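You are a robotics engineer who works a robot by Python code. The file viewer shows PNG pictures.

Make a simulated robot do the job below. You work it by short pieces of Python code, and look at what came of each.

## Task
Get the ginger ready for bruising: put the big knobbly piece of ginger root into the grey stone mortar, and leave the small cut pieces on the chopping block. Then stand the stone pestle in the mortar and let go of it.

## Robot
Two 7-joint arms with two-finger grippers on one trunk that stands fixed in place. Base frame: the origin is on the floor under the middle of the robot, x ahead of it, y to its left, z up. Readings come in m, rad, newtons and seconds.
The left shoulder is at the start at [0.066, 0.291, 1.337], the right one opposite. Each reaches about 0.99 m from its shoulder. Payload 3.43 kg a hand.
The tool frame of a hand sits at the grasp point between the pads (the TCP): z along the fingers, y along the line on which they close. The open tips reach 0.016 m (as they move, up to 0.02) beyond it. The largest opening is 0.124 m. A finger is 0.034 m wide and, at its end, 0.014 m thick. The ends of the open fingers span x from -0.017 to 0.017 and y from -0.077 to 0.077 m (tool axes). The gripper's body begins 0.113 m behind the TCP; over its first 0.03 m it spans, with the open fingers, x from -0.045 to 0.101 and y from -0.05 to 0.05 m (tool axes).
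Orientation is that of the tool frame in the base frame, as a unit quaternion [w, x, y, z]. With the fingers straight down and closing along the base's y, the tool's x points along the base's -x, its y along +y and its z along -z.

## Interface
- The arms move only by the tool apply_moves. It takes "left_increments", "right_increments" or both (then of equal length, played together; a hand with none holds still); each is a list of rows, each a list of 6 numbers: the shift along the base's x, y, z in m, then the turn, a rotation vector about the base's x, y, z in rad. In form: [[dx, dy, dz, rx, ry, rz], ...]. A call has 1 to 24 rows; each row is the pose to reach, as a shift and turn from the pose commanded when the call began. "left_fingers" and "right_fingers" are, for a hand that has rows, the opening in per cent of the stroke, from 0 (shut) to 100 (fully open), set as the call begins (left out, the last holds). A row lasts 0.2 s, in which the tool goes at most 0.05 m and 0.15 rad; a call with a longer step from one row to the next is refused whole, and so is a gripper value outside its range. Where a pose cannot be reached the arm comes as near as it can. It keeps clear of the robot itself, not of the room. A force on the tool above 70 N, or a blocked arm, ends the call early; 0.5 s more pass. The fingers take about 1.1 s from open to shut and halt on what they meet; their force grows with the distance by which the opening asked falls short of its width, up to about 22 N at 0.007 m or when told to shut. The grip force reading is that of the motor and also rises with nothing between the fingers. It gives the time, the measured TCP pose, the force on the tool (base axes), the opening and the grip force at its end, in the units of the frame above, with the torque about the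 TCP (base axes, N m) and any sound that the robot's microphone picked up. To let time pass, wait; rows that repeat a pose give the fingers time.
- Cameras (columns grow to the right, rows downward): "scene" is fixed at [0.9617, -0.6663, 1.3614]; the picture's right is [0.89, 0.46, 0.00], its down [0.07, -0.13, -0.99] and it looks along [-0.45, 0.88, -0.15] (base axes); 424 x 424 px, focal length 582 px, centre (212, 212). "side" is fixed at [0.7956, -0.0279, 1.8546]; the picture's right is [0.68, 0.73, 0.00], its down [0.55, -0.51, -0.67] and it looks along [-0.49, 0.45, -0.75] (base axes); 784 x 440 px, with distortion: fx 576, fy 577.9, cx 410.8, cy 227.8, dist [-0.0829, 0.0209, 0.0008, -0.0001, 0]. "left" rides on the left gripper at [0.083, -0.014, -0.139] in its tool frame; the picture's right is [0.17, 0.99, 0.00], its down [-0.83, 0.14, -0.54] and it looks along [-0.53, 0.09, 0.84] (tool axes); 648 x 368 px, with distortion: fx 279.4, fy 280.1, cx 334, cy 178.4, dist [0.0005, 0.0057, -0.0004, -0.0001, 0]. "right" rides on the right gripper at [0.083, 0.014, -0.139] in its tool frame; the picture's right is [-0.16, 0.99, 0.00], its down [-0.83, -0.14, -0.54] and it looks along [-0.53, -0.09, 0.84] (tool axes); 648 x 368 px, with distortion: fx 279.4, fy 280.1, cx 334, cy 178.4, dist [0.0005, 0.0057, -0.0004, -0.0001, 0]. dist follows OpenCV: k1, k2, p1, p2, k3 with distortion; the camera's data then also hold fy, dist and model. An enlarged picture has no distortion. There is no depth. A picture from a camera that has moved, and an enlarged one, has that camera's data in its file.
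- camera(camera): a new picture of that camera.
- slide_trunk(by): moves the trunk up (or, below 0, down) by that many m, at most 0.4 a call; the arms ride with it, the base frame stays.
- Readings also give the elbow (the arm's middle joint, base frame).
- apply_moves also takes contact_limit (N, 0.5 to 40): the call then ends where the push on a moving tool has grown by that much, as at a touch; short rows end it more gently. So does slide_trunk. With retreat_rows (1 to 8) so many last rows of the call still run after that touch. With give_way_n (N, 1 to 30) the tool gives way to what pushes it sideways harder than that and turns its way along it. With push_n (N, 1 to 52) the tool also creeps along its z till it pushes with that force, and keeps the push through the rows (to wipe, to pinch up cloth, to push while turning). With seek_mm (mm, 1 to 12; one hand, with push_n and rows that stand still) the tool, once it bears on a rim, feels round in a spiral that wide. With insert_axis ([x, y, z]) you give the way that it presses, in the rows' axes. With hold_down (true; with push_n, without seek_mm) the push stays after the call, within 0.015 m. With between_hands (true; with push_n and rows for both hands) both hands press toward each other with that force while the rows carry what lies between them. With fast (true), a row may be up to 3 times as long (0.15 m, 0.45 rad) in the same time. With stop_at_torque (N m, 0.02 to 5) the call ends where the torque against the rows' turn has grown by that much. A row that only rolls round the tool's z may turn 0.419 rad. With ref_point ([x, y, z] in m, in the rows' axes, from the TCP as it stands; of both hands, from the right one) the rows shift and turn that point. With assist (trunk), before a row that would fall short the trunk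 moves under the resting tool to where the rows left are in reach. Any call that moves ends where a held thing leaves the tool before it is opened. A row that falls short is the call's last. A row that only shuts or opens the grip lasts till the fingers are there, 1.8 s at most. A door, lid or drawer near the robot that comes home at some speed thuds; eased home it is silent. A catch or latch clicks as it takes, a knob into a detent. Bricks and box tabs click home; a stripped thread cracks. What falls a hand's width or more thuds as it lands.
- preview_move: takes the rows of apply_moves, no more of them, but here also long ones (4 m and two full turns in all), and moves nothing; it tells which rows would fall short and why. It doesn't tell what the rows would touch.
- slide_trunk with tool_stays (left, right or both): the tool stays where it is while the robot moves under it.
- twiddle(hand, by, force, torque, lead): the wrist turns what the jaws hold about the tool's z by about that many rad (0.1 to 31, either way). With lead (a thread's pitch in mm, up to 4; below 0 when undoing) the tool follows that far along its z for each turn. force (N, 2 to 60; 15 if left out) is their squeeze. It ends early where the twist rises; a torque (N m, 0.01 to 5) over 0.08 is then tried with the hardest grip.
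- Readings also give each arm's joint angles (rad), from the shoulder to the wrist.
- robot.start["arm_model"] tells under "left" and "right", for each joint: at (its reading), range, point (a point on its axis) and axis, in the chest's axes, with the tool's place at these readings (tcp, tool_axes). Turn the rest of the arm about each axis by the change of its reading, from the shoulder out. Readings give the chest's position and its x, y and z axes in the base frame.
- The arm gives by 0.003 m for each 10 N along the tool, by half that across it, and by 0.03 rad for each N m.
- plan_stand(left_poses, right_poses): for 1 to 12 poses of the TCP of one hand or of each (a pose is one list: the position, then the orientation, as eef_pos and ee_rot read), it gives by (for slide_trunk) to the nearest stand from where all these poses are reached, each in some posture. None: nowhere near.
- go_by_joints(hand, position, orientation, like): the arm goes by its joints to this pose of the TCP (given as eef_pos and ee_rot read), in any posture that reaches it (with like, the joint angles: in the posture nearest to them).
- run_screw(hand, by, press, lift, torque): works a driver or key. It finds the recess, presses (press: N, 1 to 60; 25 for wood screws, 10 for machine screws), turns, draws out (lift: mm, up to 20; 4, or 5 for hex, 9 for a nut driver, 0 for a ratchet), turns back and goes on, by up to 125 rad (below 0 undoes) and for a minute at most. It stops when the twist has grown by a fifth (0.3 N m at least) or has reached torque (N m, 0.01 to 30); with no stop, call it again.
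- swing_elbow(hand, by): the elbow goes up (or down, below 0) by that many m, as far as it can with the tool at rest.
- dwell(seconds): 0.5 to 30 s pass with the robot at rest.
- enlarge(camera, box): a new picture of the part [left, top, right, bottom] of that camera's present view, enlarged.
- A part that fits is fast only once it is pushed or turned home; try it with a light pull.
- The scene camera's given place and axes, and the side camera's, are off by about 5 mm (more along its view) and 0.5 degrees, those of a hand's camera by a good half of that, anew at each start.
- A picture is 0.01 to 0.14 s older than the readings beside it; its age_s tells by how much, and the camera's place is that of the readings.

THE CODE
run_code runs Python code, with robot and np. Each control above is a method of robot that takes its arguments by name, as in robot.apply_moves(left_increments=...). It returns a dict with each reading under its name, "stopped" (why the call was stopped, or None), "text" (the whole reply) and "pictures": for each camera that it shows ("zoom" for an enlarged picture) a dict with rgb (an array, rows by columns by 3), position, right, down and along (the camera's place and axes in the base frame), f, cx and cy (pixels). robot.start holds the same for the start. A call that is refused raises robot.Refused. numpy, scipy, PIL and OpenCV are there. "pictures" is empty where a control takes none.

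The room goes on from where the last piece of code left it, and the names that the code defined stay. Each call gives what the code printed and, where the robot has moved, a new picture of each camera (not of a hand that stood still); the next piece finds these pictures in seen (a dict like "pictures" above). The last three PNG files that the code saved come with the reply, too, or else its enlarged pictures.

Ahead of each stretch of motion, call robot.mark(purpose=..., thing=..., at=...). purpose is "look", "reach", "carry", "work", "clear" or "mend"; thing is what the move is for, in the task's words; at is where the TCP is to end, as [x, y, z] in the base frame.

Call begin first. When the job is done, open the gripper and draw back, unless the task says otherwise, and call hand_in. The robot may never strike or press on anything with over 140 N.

Request:
begin()

```text
The code runs in /workdir/runs/start0.
time_s: 0.0
left_eef_pos: [0.3753, 0.5124, 1.2923]
left_ee_rot: [-0.001, 0.001, 1.0, 0.0]
left_wrist_force: [-0.5, -0.2, -0.6]
left_torque: [-0.01, 0.02, -0.01]
left_opening: 0.124
left_gripper_force: 0.1
left_joint angles: [0.454, 2.32, 0.216, 2.007, -1.412, 0.773, 2.143]
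left_elbow: [0.0875, 0.5681, 1.6046]
right_eef_pos: [0.3556, 0.0186, 1.3745]
right_ee_rot: [0.0, -0.002, 1.0, 0.002]
right_wrist_force: [0.0, 0.0, -0.2]
right_torque: [0.01, 0.01, 0.0]
right_opening: 0.124
right_gripper_force: 0.1
right_joint angles: [2.96, 0.023, -1.569, 1.665, -1.459, 0.97, -3.011]
right_elbow: [0.2817, -0.2686, 1.6561]
trunk travel left (down, up): [-0.489, 0.101]
chest position: [0.0477, -0.0006, 1.3456]
chest axes: [[0.9143, 0.0004, -0.405], [-0.0004, 1.0, 0.0], [0.405, 0.0002, 0.9143]]
at 0 s; pictures: scene, right, left, side
```

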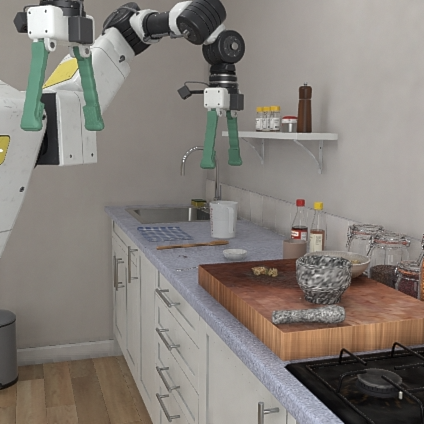

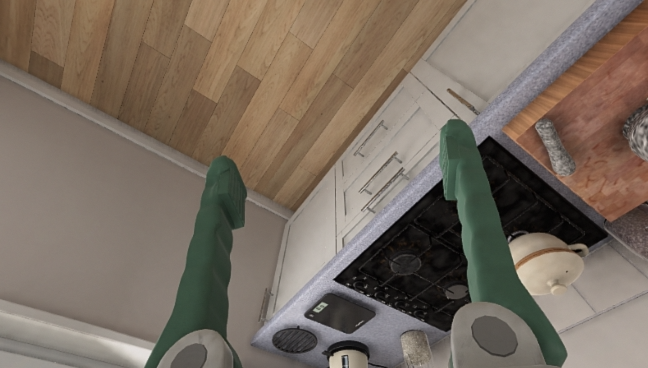

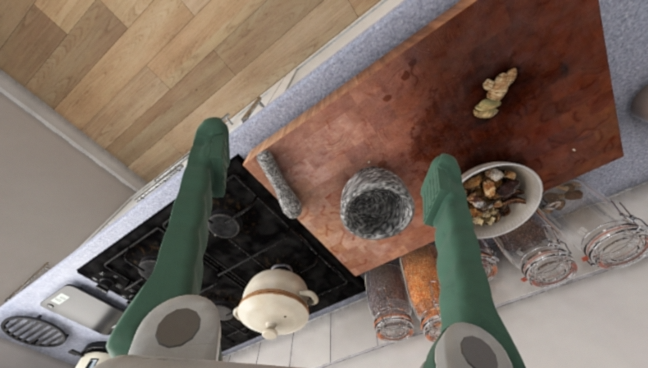

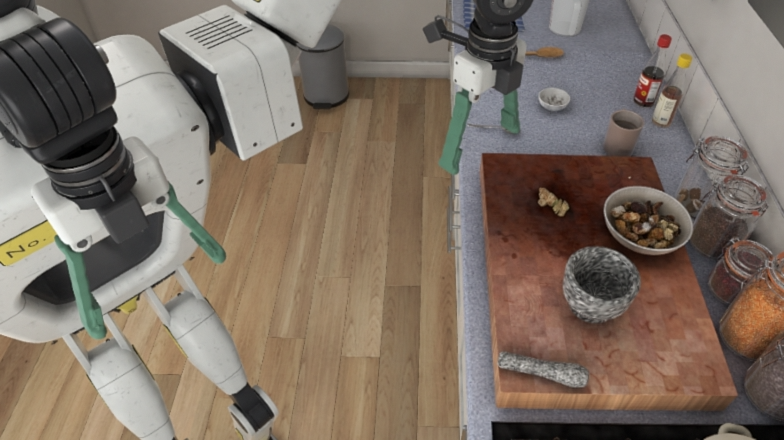

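```python
from PIL import Image
print(robot.start.keys())
for k,p in robot.start['pictures'].items():
    print(k,{a:(b if a!='rgb' else b.shape) for a,b in p.items()})
print(robot.start['arm_model'])
z1=robot.enlarge(camera='side',box=[510,165,600,235])
z2=robot.enlarge(camera='scene',box=[235,245,295,295])
z3=robot.enlarge(camera='left',box=[450,50,550,135])
for z in (z1,z2,z3):
    print(z['text']); print({a:(b if a!='rgb' else b.shape) for a,b in z['pictures']['zoom'].items()})
```

```text
dict_keys(['stopped', 'text', 'time_s', 'left_eef_pos', 'left_ee_rot', 'left_wrist_force', 'left_torque', 'left_opening', 'left_gripper_force', 'left_joint angles', 'left_elbow', 'right_eef_pos', 'right_ee_rot', 'right_wrist_force', 'right_torque', 'right_opening', 'right_gripper_force', 'right_joint angles', 'right_elbow', 'trunk travel left (down, up)', 'chest position', 'chest axes', 'pictures', 'arm_model'])
scene {'position': array([ 0.9617, -0.6663,  1.3614]), 'right': array([0.8891, 0.4578, 0.    ]), 'down': array([ 0.0683, -0.1326, -0.9888]), 'along': array([-0.4526,  0.8791, -0.1492]), 'f': 582.5, 'cx': 212.0, 'cy': 212.0, 'age_s': 0.041, 'rgb': (424, 424, 3)}
right {'position': array([0.2708, 0.0317, 1.514 ]), 'right': array([0.1632, 0.9866, 0.0028]), 'down': array([ 0.8319, -0.1391,  0.5372]), 'along': array([ 0.5304, -0.0854, -0.8435]), 'f': 279.4, 'cx': 334.0, 'cy': 178.4, 'fy': 280.1, 'dist': array([ 0.0005,  0.0057, -0.0004, -0.0001,  0.    ]), 'model': 'radial', 'age_s': 0.039, 'rgb': (368, 648, 3)}
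left {'position': array([0.2911, 0.4997, 1.434 ]), 'right': array([-0.1655,  0.9862,  0.001 ]), 'down': array([0.8307, 0.1389, 0.5391]), 'along': array([ 0.5316,  0.0901, -0.8422]), 'f': 279.4, 'cx': 334.0, 'cy': 178.4, 'fy': 280.1, 'dist': array([ 0.0005,  0.0057, -0.0004, -0.0001,  0.    ]), 'model': 'radial', 'age_s': 0.019, 'rgb': (368, 648, 3)}
side {'position': array([ 0.7956, -0.0279,  1.8546]), 'right': array([0.6829, 0.7305, 0.    ]), 'down': array([ 0.5451, -0.5096, -0.6657]), 'along': array([-0.4863,  0.4546, -0.7462]), 'f': 576.0, 'cx': 410.8, 'cy': 227.8, 'fy': 577.9, 'dist': array([-0.0829,  0.0209,  0.0008, -0.0001,  0.    ]), 'model': 'radial', 'age_s': 0.041, 'rgb': (440, 784, 3)}
{'left': {'at': [0.45413, 2.31972, 0.21607, 2.00748, -1.41267, 0.77301, 2.14309], 'range': [[-1.15192, 2.96706], [-0.40143, 2.56563], [-2.56563, 2.56563], [0.03491, 2.51327], [-1.46608, 1.46608], [-2.00713, 2.00713], [-3.00197, 3.00197]], 'point': [[0.02, 0.216, 0.0], [0.02, 0.291, 0.0], [-0.0145, 0.3755, 0.0706], [-0.069, 0.5681, 0.2537], [0.1696, 0.4659, 0.35], [0.2206, 0.513, 0.3098], [0.2429, 0.513, 0.2595]], 'axis': [[0.0, -1.0, 0.0], [0.8987, 0.0, 0.4387], [0.2987, -0.7324, -0.6119], [0.5065, 0.665, -0.5488], [-0.0715, -0.6019, -0.7954], [-0.7688, 0.5413, -0.3405], [-0.4049, 0.0001, 0.9143]], 'slides': [False, False, False, False, False, False, False], 'tcp': [0.3198, 0.513, 0.0858], 'tool_axes': [[-0.9143, -0.0004, -0.4049], [-0.0003, 1.0, -0.0002], [0.4049, -0.0001, -0.9143]]}, 'right': {'at': [2.96008, 0.02217, -1.56888, 1.66522, -1.45997, 0.9697, -3.00999], 'range': [[-1.15192, 2.96706], [-0.40143, 2.56563], [-2.56563, 2.56563], [0.03491, 2.51327], [-1.46608, 1.46608], [-2.00713, 2.00713], [-3.00197, 3.00197]], 'point': [[0.02, -0.2161, 0.0], [0.02, -0.291, 0.0], [0.0408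, -0.2935, 0.1135], [0.0895, -0.2674, 0.3791], [0.0912, 0.0091, 0.3911], [0.1696, 0.0181, 0.3761], [0.1918, 0.0184, 0.3258]], 'axis': [[0.0, -1.0, 0.0], [0.9836, 0.0, -0.1806], [0.1806, -0.0221, 0.9833], [-0.9836, -0.0019, 0.1806], [0.1799, 0.0723, 0.981], [-0.1236, 0.9911, -0.0504], [0.4035, 0.0038, -0.915]], 'slides': [False, False, False, False, False, False, False], 'tcp': [0.2684, 0.0191, 0.1519], 'tool_axes': [[-0.915, -0.0021, -0.4035], [-0.0035, 1.0, 0.0026], [0.4035, 0.0038, -0.915]]}}
6.29 times; it has an f, cx and cy of its own
{'position': array([ 0.7956, -0.0279,  1.8546]), 'right': array([0.6829, 0.7305, 0.    ]), 'down': array([ 0.5451, -0.5096, -0.6657]), 'along': array([-0.4863,  0.4546, -0.7462]), 'f': 3624.0, 'cx': -522.3, 'cy': 398.0, 'age_s': 0.041, 'rgb': (443, 784, 3)}
7.07 times; it has an f, cx and cy of its own
{'position': array([ 0.9617, -0.6663,  1.3614]), 'right': array([0.8891, 0.4578, 0.    ]), 'down': array([ 0.0683, -0.1326, -0.9888]), 'along': array([-0.4526,  0.8791, -0.1492]), 'f': 4116.1, 'cx': -162.5, 'cy': -197.9, 'age_s': 0.041, 'rgb': (424, 424, 3)}
4.39 times; it has an f, cx and cy of its own
{'position': array([0.2911, 0.4997, 1.434 ]), 'right': array([-0.1655,  0.9862,  0.001 ]), 'down': array([0.8307, 0.1389, 0.5391]), 'along': array([ 0.5316,  0.0901, -0.8422]), 'f': 1226.1, 'cx': -403.1, 'cy': 561.1, 'age_s': 0.019, 'rgb': (372, 648, 3)}
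at 0 s; pictures: 002_zoom.png, 003_zoom.png, 004_zoom.png
```

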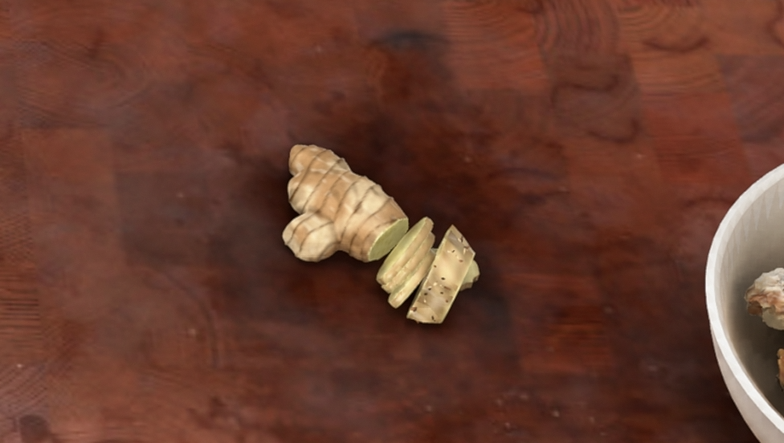

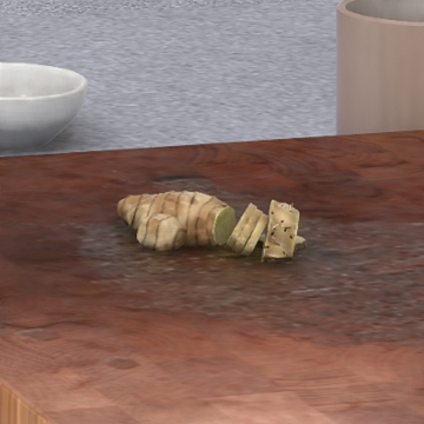

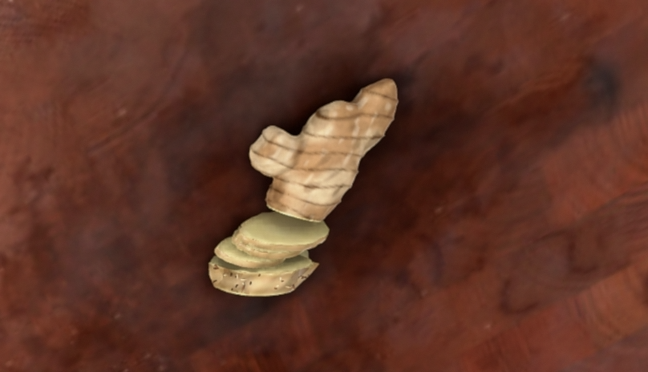

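```python
G_side=z1['pictures']['zoom'];G_scene=z2['pictures']['zoom'];G_left=z3['pictures']['zoom']
z4=robot.enlarge(camera='side',box=[480,235,670,415])
z5=robot.enlarge(camera='scene',box=[260,235,370,345])
z6=robot.enlarge(camera='left',box=[240,135,430,255])
M_side=z4['pictures']['zoom'];M_scene=z5['pictures']['zoom'];M_left=z6['pictures']['zoom']
for z in (z4,z5,z6):
    print(z['text']); print({a:(b if a!='rgb' else b.shape) for a,b in z['pictures']['zoom'].items()})
```

```text
2.41 times; it has an f, cx and cy of its own
{'position': array([ 0.7956, -0.0279,  1.8546]), 'right': array([0.6829, 0.7305, 0.    ]), 'down': array([ 0.5451, -0.5096, -0.6657]), 'along': array([-0.4863,  0.4546, -0.7462]), 'f': 1389.0, 'cx': -12.0, 'cy': -17.4, 'age_s': 0.041, 'rgb': (443, 784, 3)}
3.85 times; it has an f, cx and cy of its own
{'position': array([ 0.9617, -0.6663,  1.3614]), 'right': array([0.8891, 0.4578, 0.    ]), 'down': array([ 0.0683, -0.1326, -0.9888]), 'along': array([-0.4526,  0.8791, -0.1492]), 'f': 2245.1, 'cx': -185.0, 'cy': -88.7, 'age_s': 0.041, 'rgb': (424, 424, 3)}
3.11 times; it has an f, cx and cy of its own
{'position': array([0.2911, 0.4997, 1.434 ]), 'right': array([-0.1655,  0.9862,  0.001 ]), 'down': array([0.8307, 0.1389, 0.5391]), 'along': array([ 0.5316,  0.0901, -0.8422]), 'f': 868.6, 'cx': 320.7, 'cy': 134.4, 'age_s': 0.019, 'rgb': (372, 648, 3)}
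at 0 s; pictures: 005_zoom.png, 006_zoom.png, 007_zoom.png
```

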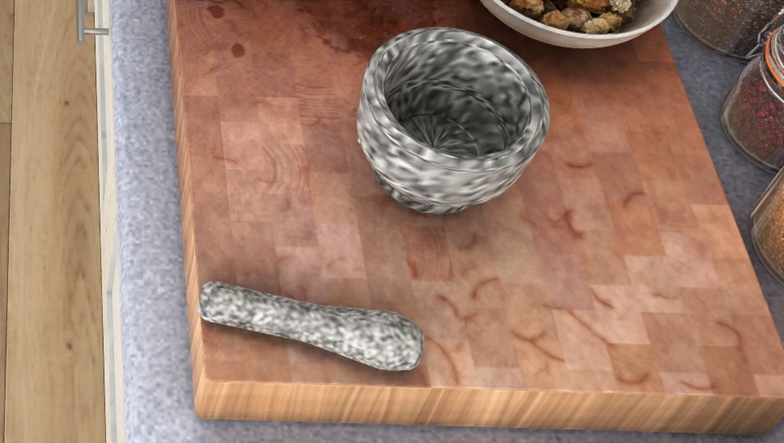

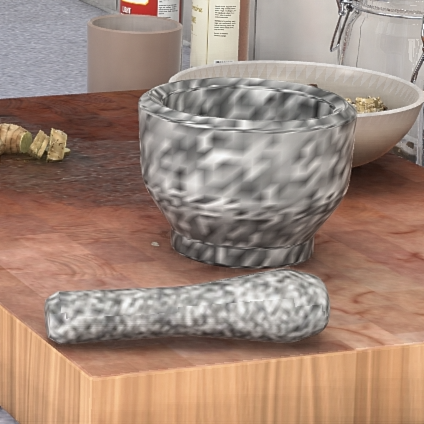

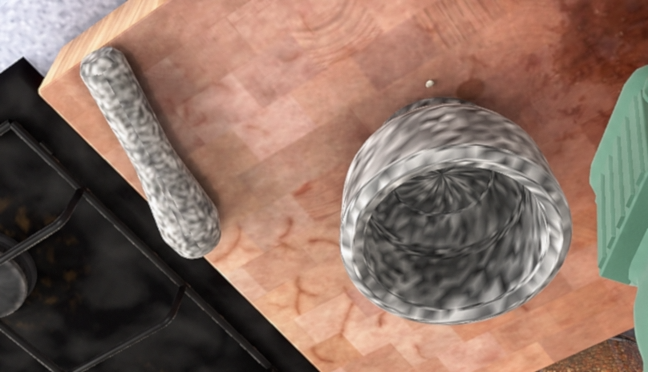

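```python
import cv2
from scipy.spatial.transform import Rotation as R
from scipy.optimize import least_squares
def ray(p,u,v):
    f=p['f'];fy=p.get('fy',f)
    if 'dist' in p and p['dist'] is not None:
        K=np.array([[f,0,p['cx']],[0,fy,p['cy']],[0,0,1.]])
        x,y=cv2.undistortPoints(np.array([[[u,v]]],float),K,np.array(p['dist'],float))[0,0]
    else:
        x=(u-p['cx'])/f;y=(v-p['cy'])/fy
    d=np.array(p['right'])*x+np.array(p['down'])*y+np.array(p['along'])
    return np.array(p['position'],float),d/np.linalg.norm(d)
def proj(p,X):
    X=np.atleast_2d(X)-p['position']
    c=np.stack([X@p['right'],X@p['down'],X@p['along']],1)
    f=p['f'];fy=p.get('fy',f)
    K=np.array([[f,0,p['cx']],[0,fy,p['cy']],[0,0,1.]])
    d=np.array(p['dist'],float) if 'dist' in p else np.zeros(5)
    return cv2.projectPoints(c.astype(float),np.zeros(3),np.zeros(3),K,d)[0][:,0]
def tri(obs):
    A=np.zeros((3,3));b=np.zeros(3);rs=[ray(*o) for o in obs]
    for o,d in rs:
        M=np.eye(3)-np.outer(d,d);A+=M;b+=M@o
    X=np.linalg.solve(A,b)
    return X,[round(float(np.linalg.norm(np.cross(X-o,d))),4) for o,d in rs]
def onz(p,u,v,z):
    o,d=ray(p,u,v);return o+d*(z-o[2])/d[2]
np.set_printoptions(precision=4,suppress=True)
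S=robot.start['pictures']
print('block corner',tri([(M_side,206,379),(M_scene,92,378),(M_left,39,91)]))
print('crumb',tri([(M_side,359,142),(M_scene,155,244),(M_left,429,83)]))
print('block far corner',tri([(S['side'],482,153),(S['scene'],199,265)]))
print('block far corner2',tri([(S['side'],652,157),(S['left'],623,156)]))
print('block near corner2',tri([(S['side'],738,396),(S['left'],356,276),(S['right'],611,222)]))
print('ginger tip',tri([(G_side,293,151),(G_scene,118,207),(G_left,391,81)]))
print('ginger cut face',tri([(G_side,388,240),(G_scene,224,226),(G_left,295,214)]))
print('ginger knob',tri([(G_side,305,238),(G_scene,157,232),(G_left,270,151)]))
print('slice top',tri([(G_side,453,226),(G_scene,272,201),(G_left,312,262)]))
print('pestle thin end',tri([(M_side,204,300),(M_scene,50,317),(M_left,98,57)]))
print('pestle thick end',tri([(M_side,422,345),(M_scene,328,304),(M_left,198,251)]))
print('mortar rim c',tri([(M_side,455,96),(M_scene,248,104),(M_left,460,236)]))
```

```text
block corner (array([0.585 , 0.3731, 0.9596]), [0.0047, 0.004, 0.0032])
crumb (array([0.5378, 0.6116, 0.9591]), [0.0054, 0.0045, 0.0039])
block far corner (array([0.1524, 0.8115, 0.9495]), [0.0046, 0.0046])
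block far corner2 (array([0.4457, 1.0712, 0.9734]), [0.0014, 0.0014])
block near corner2 (array([0.867 , 0.6563, 0.9668]), [0.002, 0.0025, 0.0032])
ginger tip (array([0.3312, 0.8014, 0.9621]), [0.0058, 0.0037, 0.0044])
ginger cut face (array([0.3818, 0.7884, 0.9639]), [0.0061, 0.0044, 0.0048])
ginger knob (array([0.3616, 0.7688, 0.9634]), [0.0061, 0.0041, 0.0045])
slice top (array([0.3971, 0.7995, 0.9732]), [0.0064, 0.0044, 0.0042])
pestle thin end (array([0.5474, 0.4113, 0.9737]), [0.0039, 0.0033, 0.0027])
pestle thick end (array([0.6764, 0.4855, 0.9825]), [0.008, 0.0071, 0.0055])
mortar rim c (array([0.5864, 0.6319, 1.0477]), [0.0052, 0.0043, 0.0031])
at 0 s; pictures: none, as the robot has not moved
```

```python
F_side=robot.enlarge(camera='side',box=[425,85,535,185])['pictures']['zoom']
F_scene=robot.enlarge(camera='scene',box=[185,105,260,180])['pictures']['zoom']
def Rq(q): return R.from_quat([q[1],q[2],q[3],q[0]])
def qof(r):
    q=r.as_quat();return [float(q[3]),float(q[0]),float(q[1]),float(q[2])]
def mark(p,pts,name,lines=None,col=(255,0,0),scale=1):
    im=np.ascontiguousarray(p['rgb']).copy()
    if scale!=1: im=cv2.resize(im,None,fx=scale,fy=scale,interpolation=cv2.INTER_CUBIC)
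    if len(pts):
        for u,v in proj(p,np.array(pts))*scale:
            if abs(u)<5000 and abs(v)<5000: cv2.circle(im,(int(round(u)),int(round(v))),2,col,-1)
    for L in (lines or []):
        uv=np.round(proj(p,np.array(L))*scale).astype(np.int32)
        cv2.polylines(im,[uv],False,(0,255,255),1,cv2.LINE_AA)
    if name: Image.fromarray(im).save(name)
    return im
def tips(pos,q,op=0.124):
    r=Rq(q);return [np.array(pos)+r.apply([x,s*y,0.016]) for s in(-1,1) for y in (op/2,op/2+0.014) for x in(-0.017,0,0.017)]
st=robot.start
tl=tips(st['left_eef_pos'],st['left_ee_rot']);tr=tips(st['right_eef_pos'],st['right_ee_rot'])
mark(F_side,tl,'a.png');mark(F_scene,tl,'b.png',scale=2);mark(S['left'],tl,'c.png',scale=2);
```

```text
at 0 s; pictures: a.png, b.png, c.png
```

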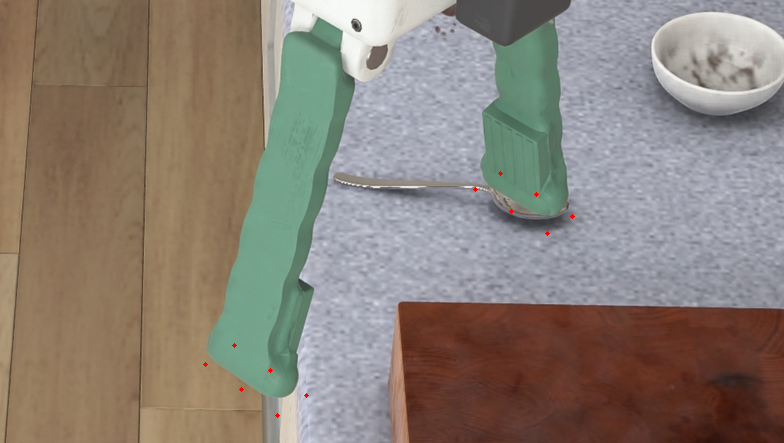

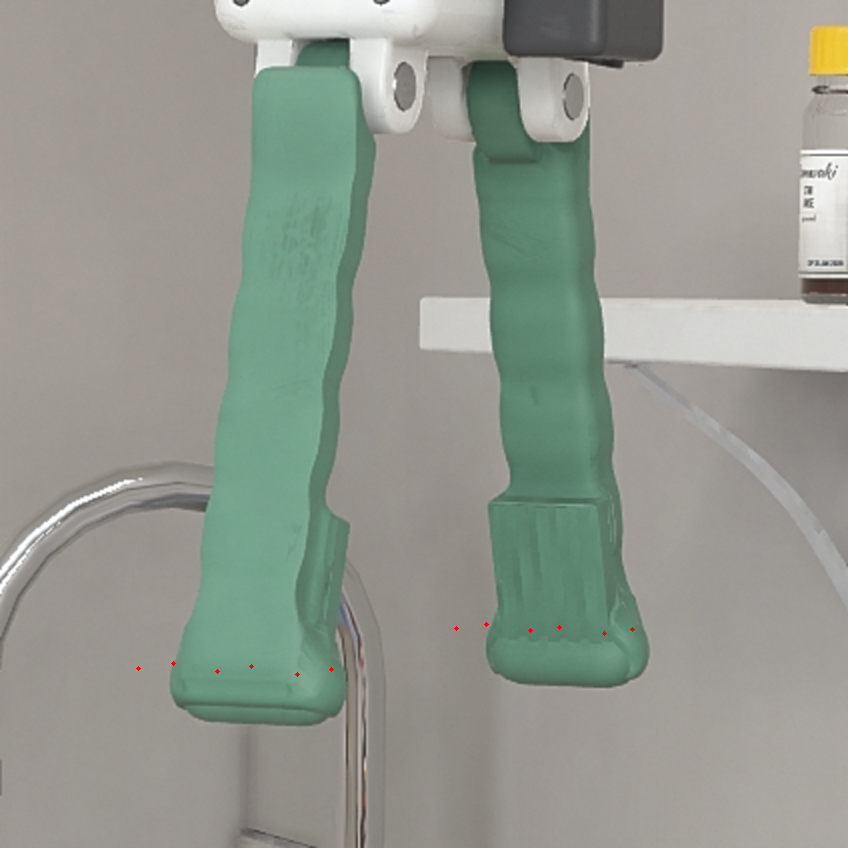

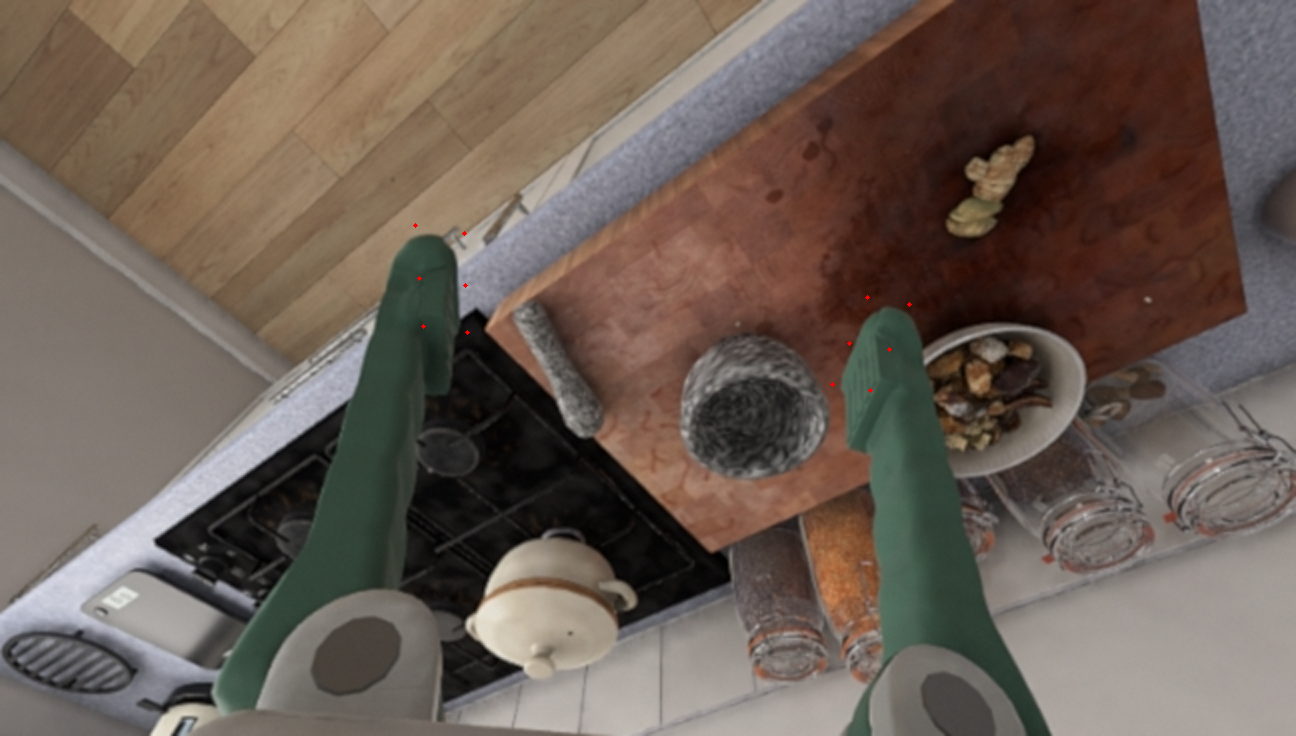

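```python
FR_side=robot.enlarge(camera='side',box=[60,215,250,350])['pictures']['zoom']
FR_scene=robot.enlarge(camera='scene',box=[10,50,115,145])['pictures']['zoom']
M_right=robot.enlarge(camera='right',box=[490,90,648,200])['pictures']['zoom']
mark(FR_side,tr,'a.png');mark(FR_scene,tr,'b.png',scale=2);mark(M_right,[],'c.png');
for p,t in ((F_side,tl),(F_scene,tl),(FR_side,tr),(FR_scene,tr)):
    t=np.array(t)
    print(proj(p,[t[:6].mean(0)+[0,0,.007],t[6:].mean(0)+[0,0,.007]]))
```

```text
[[256.4306 364.1145]
 [525.9014 187.0648]]
[[117.1161 315.7852]
 [272.2565 297.4755]]
[[205.1021 357.4201]
 [598.7829 119.5919]]
[[ 75.116  308.4036]
 [328.5937 308.4563]]
at 0 s; pictures: a.png, b.png, c.png
```

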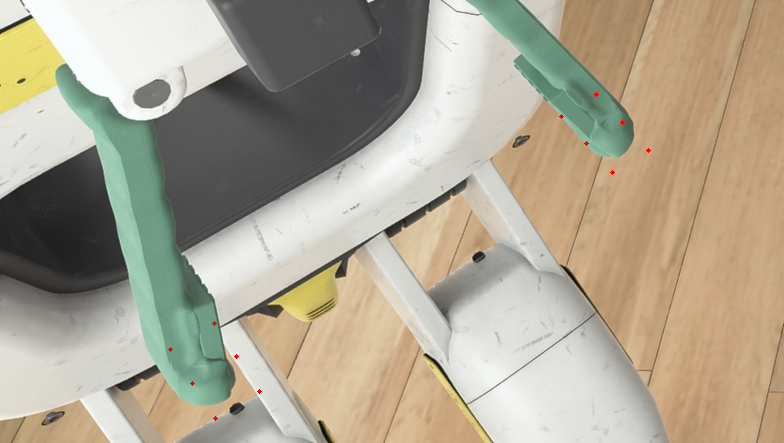

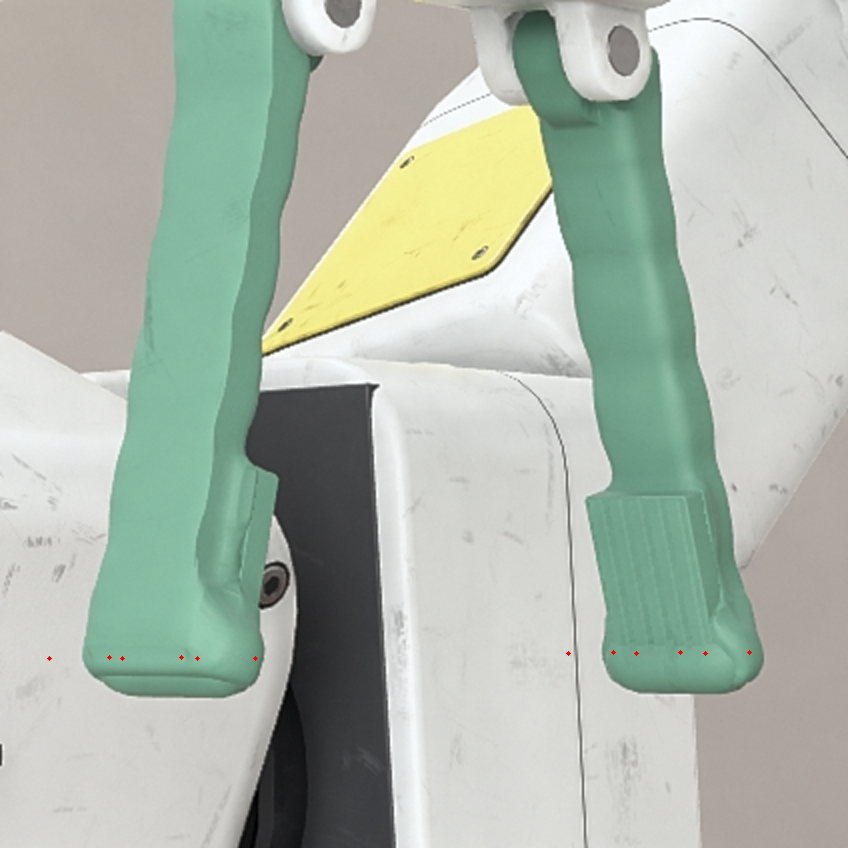

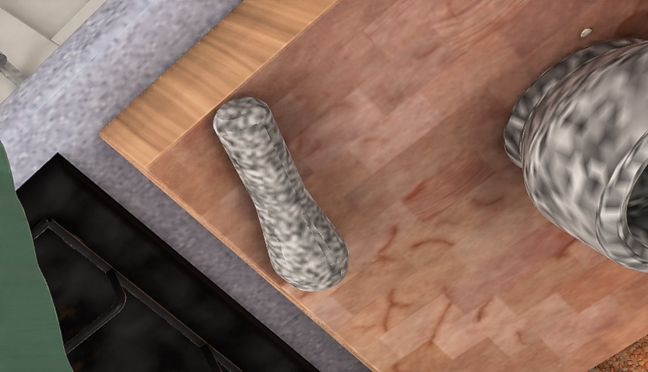

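```python
for p in (G_side,M_side,F_side,FR_side,S['side']): p['cam']='side'
for p in (G_scene,M_scene,F_scene,FR_scene,S['scene']): p['cam']='scene'
for p in (G_left,M_left,S['left']): p['cam']='left'
for p in (M_right,S['right']): p['cam']='right'
cams=['side','scene','left','right']
CORR={c:np.zeros(6) for c in cams}
def cor(p,cam=None,C=None):
    cam=cam or p['cam'];c=(C or CORR)[cam]
    B=np.stack([p['right'],p['down'],p['along']],1)
    B2=B@R.from_rotvec(c[3:]).as_matrix()
    q=dict(p);q['position']=p['position']+B@c[:3];q['right'],q['down'],q['along']=B2.T
    return q
tl=np.array(tl);tr=np.array(tr);up=np.array([0,0,.007])
anch=[(F_side,(253,360),tl[:6].mean(0)+up),(F_side,(524,184),tl[6:].mean(0)+up),
(F_scene,(129.3,344.5),tl[:6].mean(0)+up),(F_scene,(284,326.5),tl[6:].mean(0)+up),
(FR_side,(195.5,359.5),tr[:6].mean(0)+up),(FR_side,(595,116.5),tr[6:].mean(0)+up),
(FR_scene,(86.7,328),tr[:6].mean(0)+up),(FR_scene,(342,329),tr[6:].mean(0)+up)]
PT={'corner':([(M_side,206,379),(M_scene,92,378),(M_left,39,91),(M_right,147,167)],.0008,1),
'crumb':([(M_side,359,142),(M_scene,155,244),(M_left,429,83),(M_right,586,33)],.0007,0),
'far':([(S['side'],482,153),(S['scene'],199,265)],.002,1),
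'far2':([(S['side'],652,157),(S['left'],623,156)],.002,1),
'near2':([(S['side'],738,396),(S['left'],356,276),(S['right'],611,222)],.002,1),
'gtip':([(G_side,293,151),(G_scene,118,207),(G_left,391,81)],.001,0),
'gcut':([(G_side,388,240),(G_scene,224,226),(G_left,295,214)],.0007,0),
'gknob':([(G_side,305,238),(G_scene,157,232),(G_left,270,151)],.001,0),
'slice':([(G_side,453,226),(G_scene,272,201),(G_left,312,262)],.003,0)}
def BA():
    names=list(PT)
    x0=np.concatenate([np.zeros(24),[0.965]]+[tri(PT[n][0])[0] for n in names])
    def res(x):
        C={c:x[6*i:6*i+6] for i,c in enumerate(cams)};r=[]
        for c in cams:
            s=1 if c in('side','scene') else .55
            r+=list(C[c]/(s*np.array([.004,.004,.007,.006,.006,.006])))
        for p,uv,X in anch:
            o,d=ray(cor(p,C=C),*uv);r+=list(np.cross(X-o,d)/.0012)
        for i,n in enumerate(names):
            X=x[25+3*i:28+3*i];obs,s,pl=PT[n]
            for p,u,v in obs:
                o,d=ray(cor(p,C=C),u,v);r+=list(np.cross(X-o,d)/s)
            if pl:r.append((X[2]-x[24])/.0005)
        return np.array(r)
    so=least_squares(res,x0);x=so.x
    for i,c in enumerate(cams): CORR[c]=x[6*i:6*i+6];print(c,CORR[c])
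    print('z',x[24],'cost',so.cost)
    for n in names: print(n,tri([(cor(p),u,v) for p,u,v in PT[n][0]]))
    return x[24]
ZB=BA()
def T(obs): return tri([(cor(p),u,v) for p,u,v in obs])
print('pestle thin end',T([(M_side,204,300),(M_scene,50,317),(M_left,98,57),(M_right,239,113)]))
print('pestle thick end',T([(M_side,422,345),(M_scene,328,304),(M_left,198,251)]))
print('mortar rim c',T([(M_side,455,96),(M_scene,248,104),(M_left,460,236)]))
```

```text
side [-0.0001  0.0021  0.0037  0.0018  0.001   0.0022]
scene [-0.0024 -0.0027 -0.001   0.0066 -0.001  -0.0059]
left [-0.0002 -0.0012 -0.      0.0002  0.0019 -0.0036]
right [-0.0006  0.0002  0.0002 -0.0006 -0.001   0.0008]
z 0.9664353414820767 cost 6.2427499590044615
corner (array([0.5827, 0.3736, 0.9665]), [0.0006, 0.0002, 0.0004, 0.0001])
crumb (array([0.5356, 0.6091, 0.9681]), [0.0003, 0.0003, 0.0002, 0.0001])
far (array([0.1623, 0.7947, 0.9673]), [0.0007, 0.0007])
far2 (array([0.4442, 1.0784, 0.9666]), [0.0012, 0.0012])
near2 (array([0.8673, 0.6567, 0.9651]), [0.0005, 0.0006, 0.001])
gtip (array([0.3319, 0.7929, 0.9745]), [0.0003, 0.0003, 0.0003])
gcut (array([0.3816, 0.781 , 0.9756]), [0.0001, 0.0003, 0.0004])
gknob (array([0.3617, 0.7615, 0.9752]), [0.0001, 0.0003, 0.0003])
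slice (array([0.3966, 0.792 , 0.9847]), [0.0012, 0.0001, 0.0013])
pestle thin end (array([0.5457, 0.4112, 0.9814]), [0.0011, 0.001, 0.0013, 0.0012])
pestle thick end (array([0.6734, 0.485 , 0.9897]), [0.0031, 0.0022, 0.002])
mortar rim c (array([0.5837, 0.6292, 1.0555]), [0.0007, 0.0021, 0.0017])
at 0 s; pictures: none, as the robot has not moved
```

```python
def topview(p,c,z,half=0.05,n=500,grid=0.01):
    xs=np.linspace(c[0]-half,c[0]+half,n);ys=np.linspace(c[1]+half,c[1]-half,n)
    X,Y=np.meshgrid(xs,ys);P=np.stack([X.ravel(),Y.ravel(),np.full(X.size,z)],1)
    uv=proj(p,P).reshape(n,n,2).astype(np.float32)
    im=cv2.remap(np.ascontiguousarray(p['rgb']),uv[...,0],uv[...,1],cv2.INTER_CUBIC)
    ov=im.copy()
    for g in np.arange(np.ceil((c[0]-half)/grid),(c[0]+half)/grid)*grid:
        u=int((g-xs[0])/(2*half)*(n-1));cv2.line(ov,(u,0),(u,n),(0,255,255),1);cv2.putText(im,'%.2f'%g,(u+1,10),0,.33,(255,255,255));cv2.putText(ov,'%.2f'%g,(u+1,10),0,.33,(255,255,255))
    for g in np.arange(np.ceil((c[1]-half)/grid),(c[1]+half)/grid)*grid:
        v=int((ys[0]-g)/(2*half)*(n-1));cv2.line(ov,(0,v),(n,v),(0,255,255),1);cv2.putText(im,'%.2f'%g,(1,v-1),0,.33,(255,255,255));cv2.putText(ov,'%.2f'%g,(1,v-1),0,.33,(255,255,255))
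    return cv2.addWeighted(im,.7,ov,.3,0)
Image.fromarray(np.hstack([topview(cor(G_left),(.365,.785),.9755),topview(cor(G_side),(.365,.785),.9755)])).save('a.png')
Image.fromarray(np.hstack([topview(cor(M_left),(.61,.45),.984,.1,grid=.02),topview(cor(M_side),(.61,.45),.984,.1,grid=.02)])).save('b.png')
Image.fromarray(np.hstack([topview(cor(M_left),(.58,.63),1.057,.1,grid=.02),topview(cor(M_side),(.58,.63),1.057,.1,grid=.02)])).save('c.png')
```

```text
at 0 s; pictures: a.png, b.png, c.png
```

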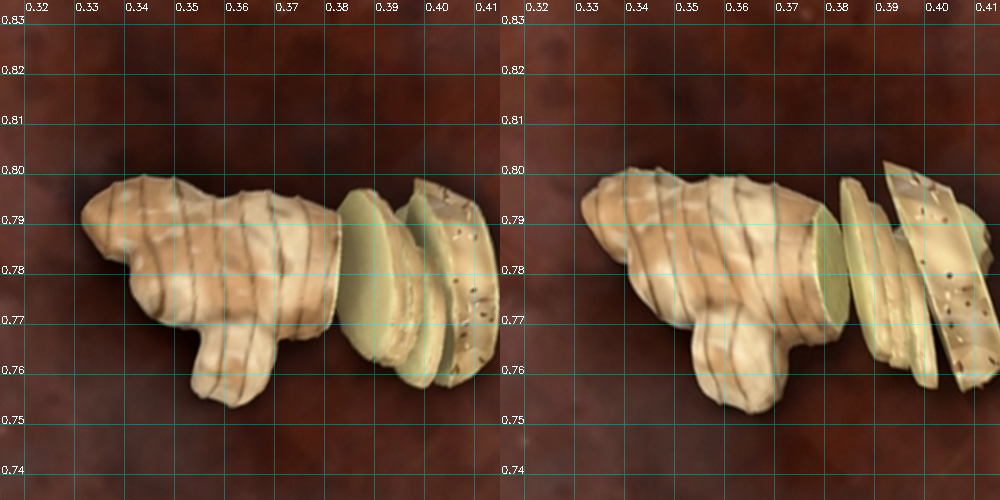

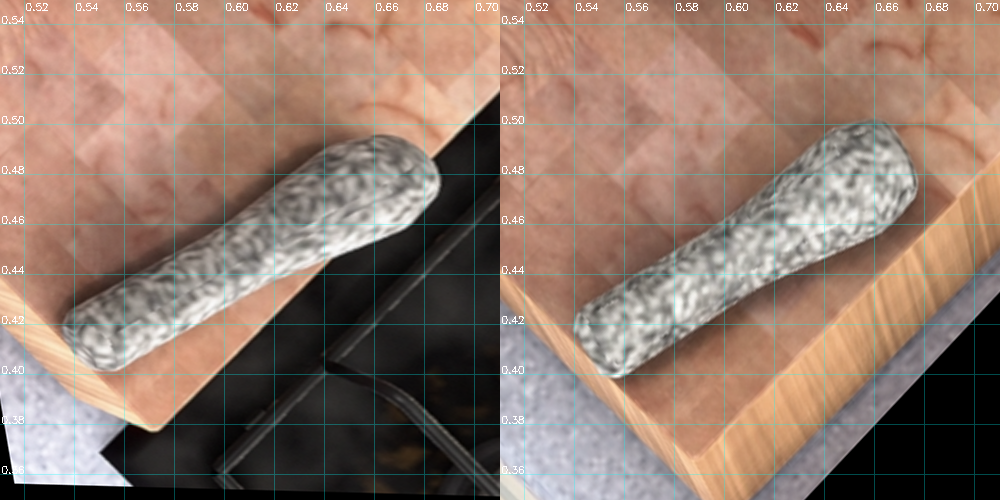

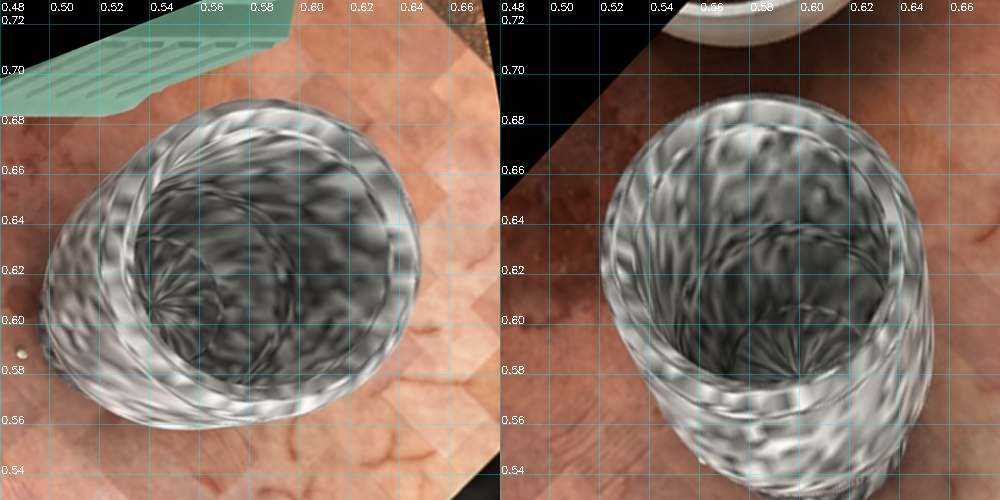

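```python
I_side=robot.enlarge(camera='side',box=[558,243,646,325])['pictures']['zoom'];I_side['cam']='side'
I_left=robot.enlarge(camera='left',box=[335,163,420,243])['pictures']['zoom'];I_left['cam']='left'
P_side=robot.enlarge(camera='side',box=[490,340,600,400])['pictures']['zoom'];P_side['cam']='side'
AM=st['arm_model']['left'];q0=np.array(AM['at']);rng=np.array(AM['range'])
CH=np.array(st['chest axes']).T;CP=np.array(st['chest position'])
def fk(q,full=False):
    Rm=np.eye(3);t=np.zeros(3);pts=[]
    for i in range(7):
        a=np.array(AM['axis'][i]);p=np.array(AM['point'][i]);pts.append(CP+CH@(Rm@p+t))
        Ri=R.from_rotvec(a/np.linalg.norm(a)*(q[i]-q0[i])).as_matrix()
        t=t+Rm@(p-Ri@p);Rm=Rm@Ri
    P=CP+CH@(Rm@np.array(AM['tcp'])+t);O=R.from_matrix(CH@Rm@np.array(AM['tool_axes']).T)
    return (P,O,pts) if full else (P,O)
print(fk(q0)[0],qof(fk(q0)[1]))
def ik(P,O,qi,w=0.002):
    mid=rng.mean(1);hw=(rng[:,1]-rng[:,0])/2
    def res(q):
        p,o=fk(q);return np.concatenate([p-P,0.3*(o*O.inv()).as_rotvec(),w*(q-qi),0.004*((q-mid)/hw)**4])
    s=least_squares(res,np.clip(qi,rng[:,0]+.02,rng[:,1]-.02),bounds=(rng[:,0]+.01,rng[:,1]-.01))
    return s.x,np.linalg.norm(s.fun[:6])
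DOWN=Rq([0,0,1,0])
def Rz(d): return R.from_rotvec([0,0,np.radians(d)])
def Ry(d): return R.from_rotvec([0,np.radians(d),0])
for yaw in (0,-30,30,60,90):
    print('ginger',yaw,ik(np.array([.359,.776,.988]),Rz(yaw)*DOWN,q0))
    print('mortar',yaw,ik(np.array([.584,.627,1.03]),Rz(yaw)*DOWN,q0),ik(np.array([.584,.627,1.11]),Rz(yaw)*DOWN,q0)[1])
for th in (45,55,65,90):
    O=Rz(30.5)*Ry(-(90-th))*DOWN
    print('pestle',th,O.apply([0,0,1]),ik(np.array([.585,.435,.992]),O,q0))
```

```text
[0.3746 0.5125 1.2945] [-4.5713158803983555e-05, -0.00040051236630130423, 0.9999999177119618, -4.556556954782545e-05]
ginger 0 (array([ 0.068 ,  1.9423, -0.3331,  1.4586, -0.9004,  0.4192,  1.6094]), np.float64(1.524909862207023e-05))
mortar 0 (array([-0.6065,  2.3354,  0.3923,  1.2164, -0.9508,  0.5964,  1.9492]), np.float64(0.00010136897369558088)) 0.00011963240658603128
ginger -30 (array([ 0.0453,  1.9747, -0.3639,  1.4696, -0.8382,  0.4437,  1.12  ]), np.float64(2.4257542231408775e-05))
mortar -30 (array([-0.5925,  2.3505,  0.3475,  1.2276, -0.9082,  0.6146,  1.4537]), np.float64(0.00010737288783087966)) 0.00012723480130134987
ginger 30 (array([ 0.0944,  1.9028, -0.2952,  1.4446, -0.9734,  0.3872,  2.0932]), np.float64(8.011504245873562e-06))
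mortar 30 (array([-0.633 ,  2.3108,  0.4708,  1.1967, -1.0207,  0.563 ,  2.4269]), np.float64(9.226028006113187e-05)) 0.00010680639828536817
ginger 60 (array([ 0.131 ,  1.8435, -0.2365,  1.4224, -1.0777,  0.3343,  2.561 ]), np.float64(4.001979835587322e-05))
mortar 60 (array([-0.6857,  2.2724,  0.6119,  1.1614, -1.1322,  0.4996,  2.8774]), np.float64(0.00010055828019980689)) 0.00010207992086221429
ginger 90 (array([ 0.1834,  1.7318, -0.1107,  1.3772, -1.2585,  0.2197,  2.992 ]), np.float64(0.00018351283755744065))
mortar 90 (array([-0.9635,  2.3172,  1.061 ,  0.7326, -1.4561,  0.3985,  2.992 ]), np.float64(0.028605671565741484)) 0.03024672324734133
pestle 45 [ 0.6093  0.3589 -0.7071] (array([-1.1419,  2.106 ,  1.2076,  2.0842, -1.1178, -0.9375,  2.992 ]), np.float64(0.027077542196483256))
pestle 55 [ 0.4942  0.2911 -0.8192] (array([-1.1419,  2.1229,  1.3282,  2.    , -1.2513, -0.6808,  2.992 ]), np.float64(0.01966204575919268))
pestle 65 [ 0.3641  0.2145 -0.9063] (array([-1.1419,  2.1649,  1.4096,  1.8979, -1.3582, -0.468 ,  2.992 ]), np.float64(0.005407826621458381))
pestle 90 [ 0.  0. -1.] (array([-0.7602,  2.3868,  0.795 ,  1.5604, -1.0746,  0.2881,  2.8693]), np.float64(0.00012653934554470662))
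at 0 s; pictures: 013_zoom.png, 014_zoom.png, 015_zoom.png
```

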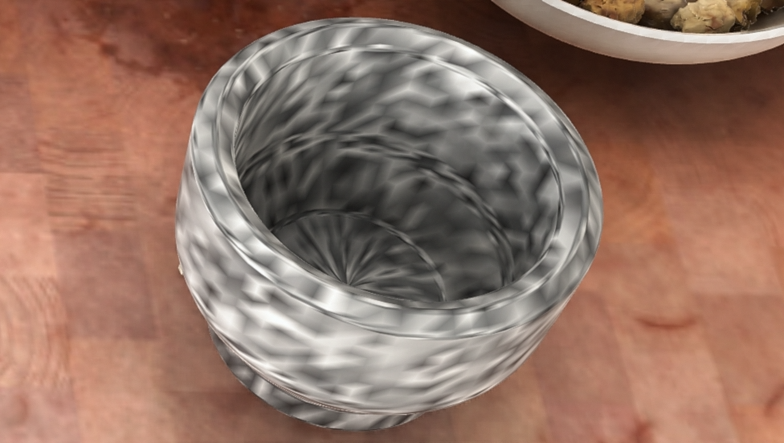

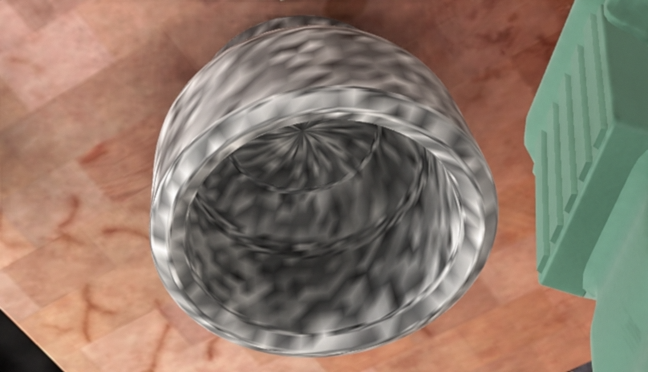

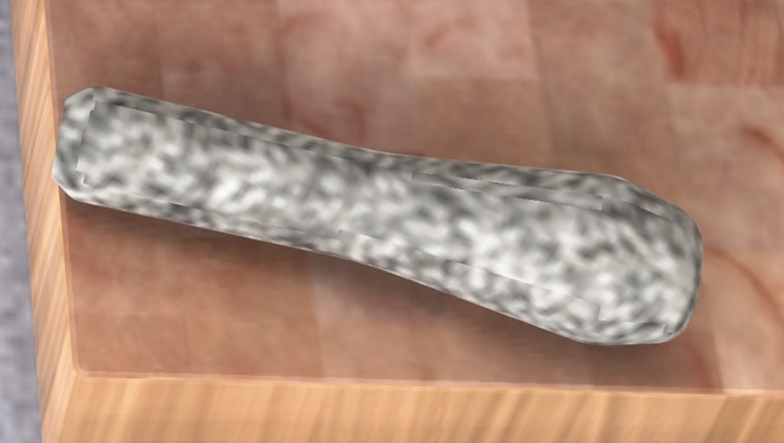

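```python
def fitring(obs,x0,c=None):
    def res(x):
        cc=x[2:4] if c is None else c
        return [np.linalg.norm(onz(cor(p),u,v,x[1])[:2]-cc)-x[0] for p,L in obs for u,v in L]
    s=least_squares(res,x0);return s.x,np.abs(s.fun).max()
r0=fitring([(I_side,[(233,147),(262,83),(365,47),(470,70),(540,130),(562,200),(530,280),(440,311),(340,290),(262,225)]),(I_left,[(186,230),(215,160),(320,114),(420,145),(462,222),(420,300),(310,336),(220,300)])],[.05,1.057,.584,.627]);print('inner rim',r0)
MC=r0[0][2:4]
print('outer rim',fitring([(I_side,[(195,140),(250,45),(360,21),(520,70),(595,205),(560,290),(440,336),(300,302),(220,215)]),(I_left,[(158,225),(190,150),(325,87),(450,130),(492,222),(440,313),(310,352),(195,310)])],[.06,1.057,.584,.627]))
print('floor centre',T([(I_side,345,284),(I_left,302,129)]))
print('ring1',fitring([(I_side,[(275,231),(300,214),(335,210),(385,226),(425,260),(443,295)]),(I_left,[(232,158),(255,183),(300,192),(350,178),(380,135)])],[.03,.995],MC))
print('ring2',fitring([(I_side,[(245,172),(290,143),(340,137),(420,160),(480,210),(507,270)]),(I_left,[(198,200),(240,238),(300,249),(370,232),(415,190),(425,155)])],[.04,1.01],MC))
# pestle silhouette fit
sil=[(P_side,[(95,86),(200,114),(300,138),(380,152),(480,162),(600,173),(650,192),(690,213),(703,250),(694,310),(670,341),(600,345),(520,321),(430,286),(350,258),(250,236),(150,214),(75,200),(53,175),(58,130),(66,100)]),
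(M_scene,[(55,293),(110,290),(170,287),(230,278),(285,270),(315,277),(329,300),(322,331),(290,343),(230,339),(170,336),(110,340),(58,345),(46,320)]),
(M_left,[(105,47),(122,54),(145,98),(170,143),(200,185),(218,213),(220,240),(195,259),(165,240),(148,200),(130,160),(105,120),(81,75)]),
(M_right,[(245,96),(268,107),(285,150),(305,190),(330,220),(349,258),(338,285),(310,292),(275,272),(262,230),(248,190),(230,158),(213,122)])]
def pestle_pts(x,nth=36,ns=None):
    A=x[0:3];B=x[3:6];L=np.linalg.norm(B-A);d=(B-A)/L
    s=np.array([0,0,.035,.25,.47,.66,.85,.97,1,1]);r=np.array([0,x[6]*.72,x[6],x[7],x[8],x[9],x[10],x[11],x[11]*.6,0])
    e1=np.cross(d,[0,0,1.]);e1/=np.linalg.norm(e1);e2=np.cross(d,e1);th=np.linspace(0,2*np.pi,nth+1)
    return [A+d*L*si+ri*(np.outer(np.cos(th),e1)+np.outer(np.sin(th),e2)) for si,ri in zip(s,r)],s*L,r
def silres(rings,sil):
    out=[]
    for p,L in sil:
        pc=cor(p);uv=[proj(pc,g).astype(np.float32) for g in rings]
        H=[cv2.convexHull(np.vstack(uv[i:i+2])) for i in range(len(uv)-1)]
        sc=(rings[4].mean(0)-pc['position'])@pc['along']/pc['f']
        out+=[max(cv2.pointPolygonTest(h,(float(u),float(v)),True) for h in H)*sc for u,v in L]
    return np.array(out)
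s=least_squares(lambda x:silres(pestle_pts(x)[0],sil),[.546,.411,.981,.672,.486,.987,.014,.013,.013,.017,.021,.016],diff_step=None,jac=lambda x:np.stack([(silres(pestle_pts(x+e*1e-4)[0],sil)-silres(pestle_pts(x-e*1e-4)[0],sil))/2e-4 for e in np.eye(12)],1))
PX=s.x;print(PX,np.abs(s.fun).max())
_,ss,rr=pestle_pts(PX);sg=np.linspace(0,ss[-1],300);rg=np.interp(sg,ss[1:-1],rr[1:-1])
PA=PX[:3];PB=PX[3:6];PL=np.linalg.norm(PB-PA);PD=(PB-PA)/PL
print('L',PL,'az',np.degrees(np.arctan2(PD[1],PD[0])),'el',np.degrees(np.arcsin(PD[2])),'com s',(sg*rg**2).sum()/(rg**2).sum(),'mass',2700*np.pi*(rg**2).mean()*PL)
```

```text
inner rim (array([0.0526, 1.0555, 0.5859, 0.6278]), np.float64(0.002327552105717959))
outer rim (array([0.0632, 1.0561, 0.5845, 0.6276]), np.float64(0.0031112374144052213))
floor centre (array([0.5838, 0.6266, 0.9925]), [0.0007, 0.0007])
ring1 (array([0.0318, 0.9913]), np.float64(0.0012279925554004936))
ring2 (array([0.0472, 1.0116]), np.float64(0.002001455097075673))
[0.5441 0.4101 0.9807 0.6729 0.4868 0.9874 0.0137 0.013  0.0126 0.0161
 0.02   0.015 ] 0.0011519981536540881
L 0.1500493402876921 az 30.790224015989516 el 2.5468295095768605 com s 0.08513956275919299 mass 0.28127443781512096
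at 0 s; pictures: none, as the robot has not moved
```

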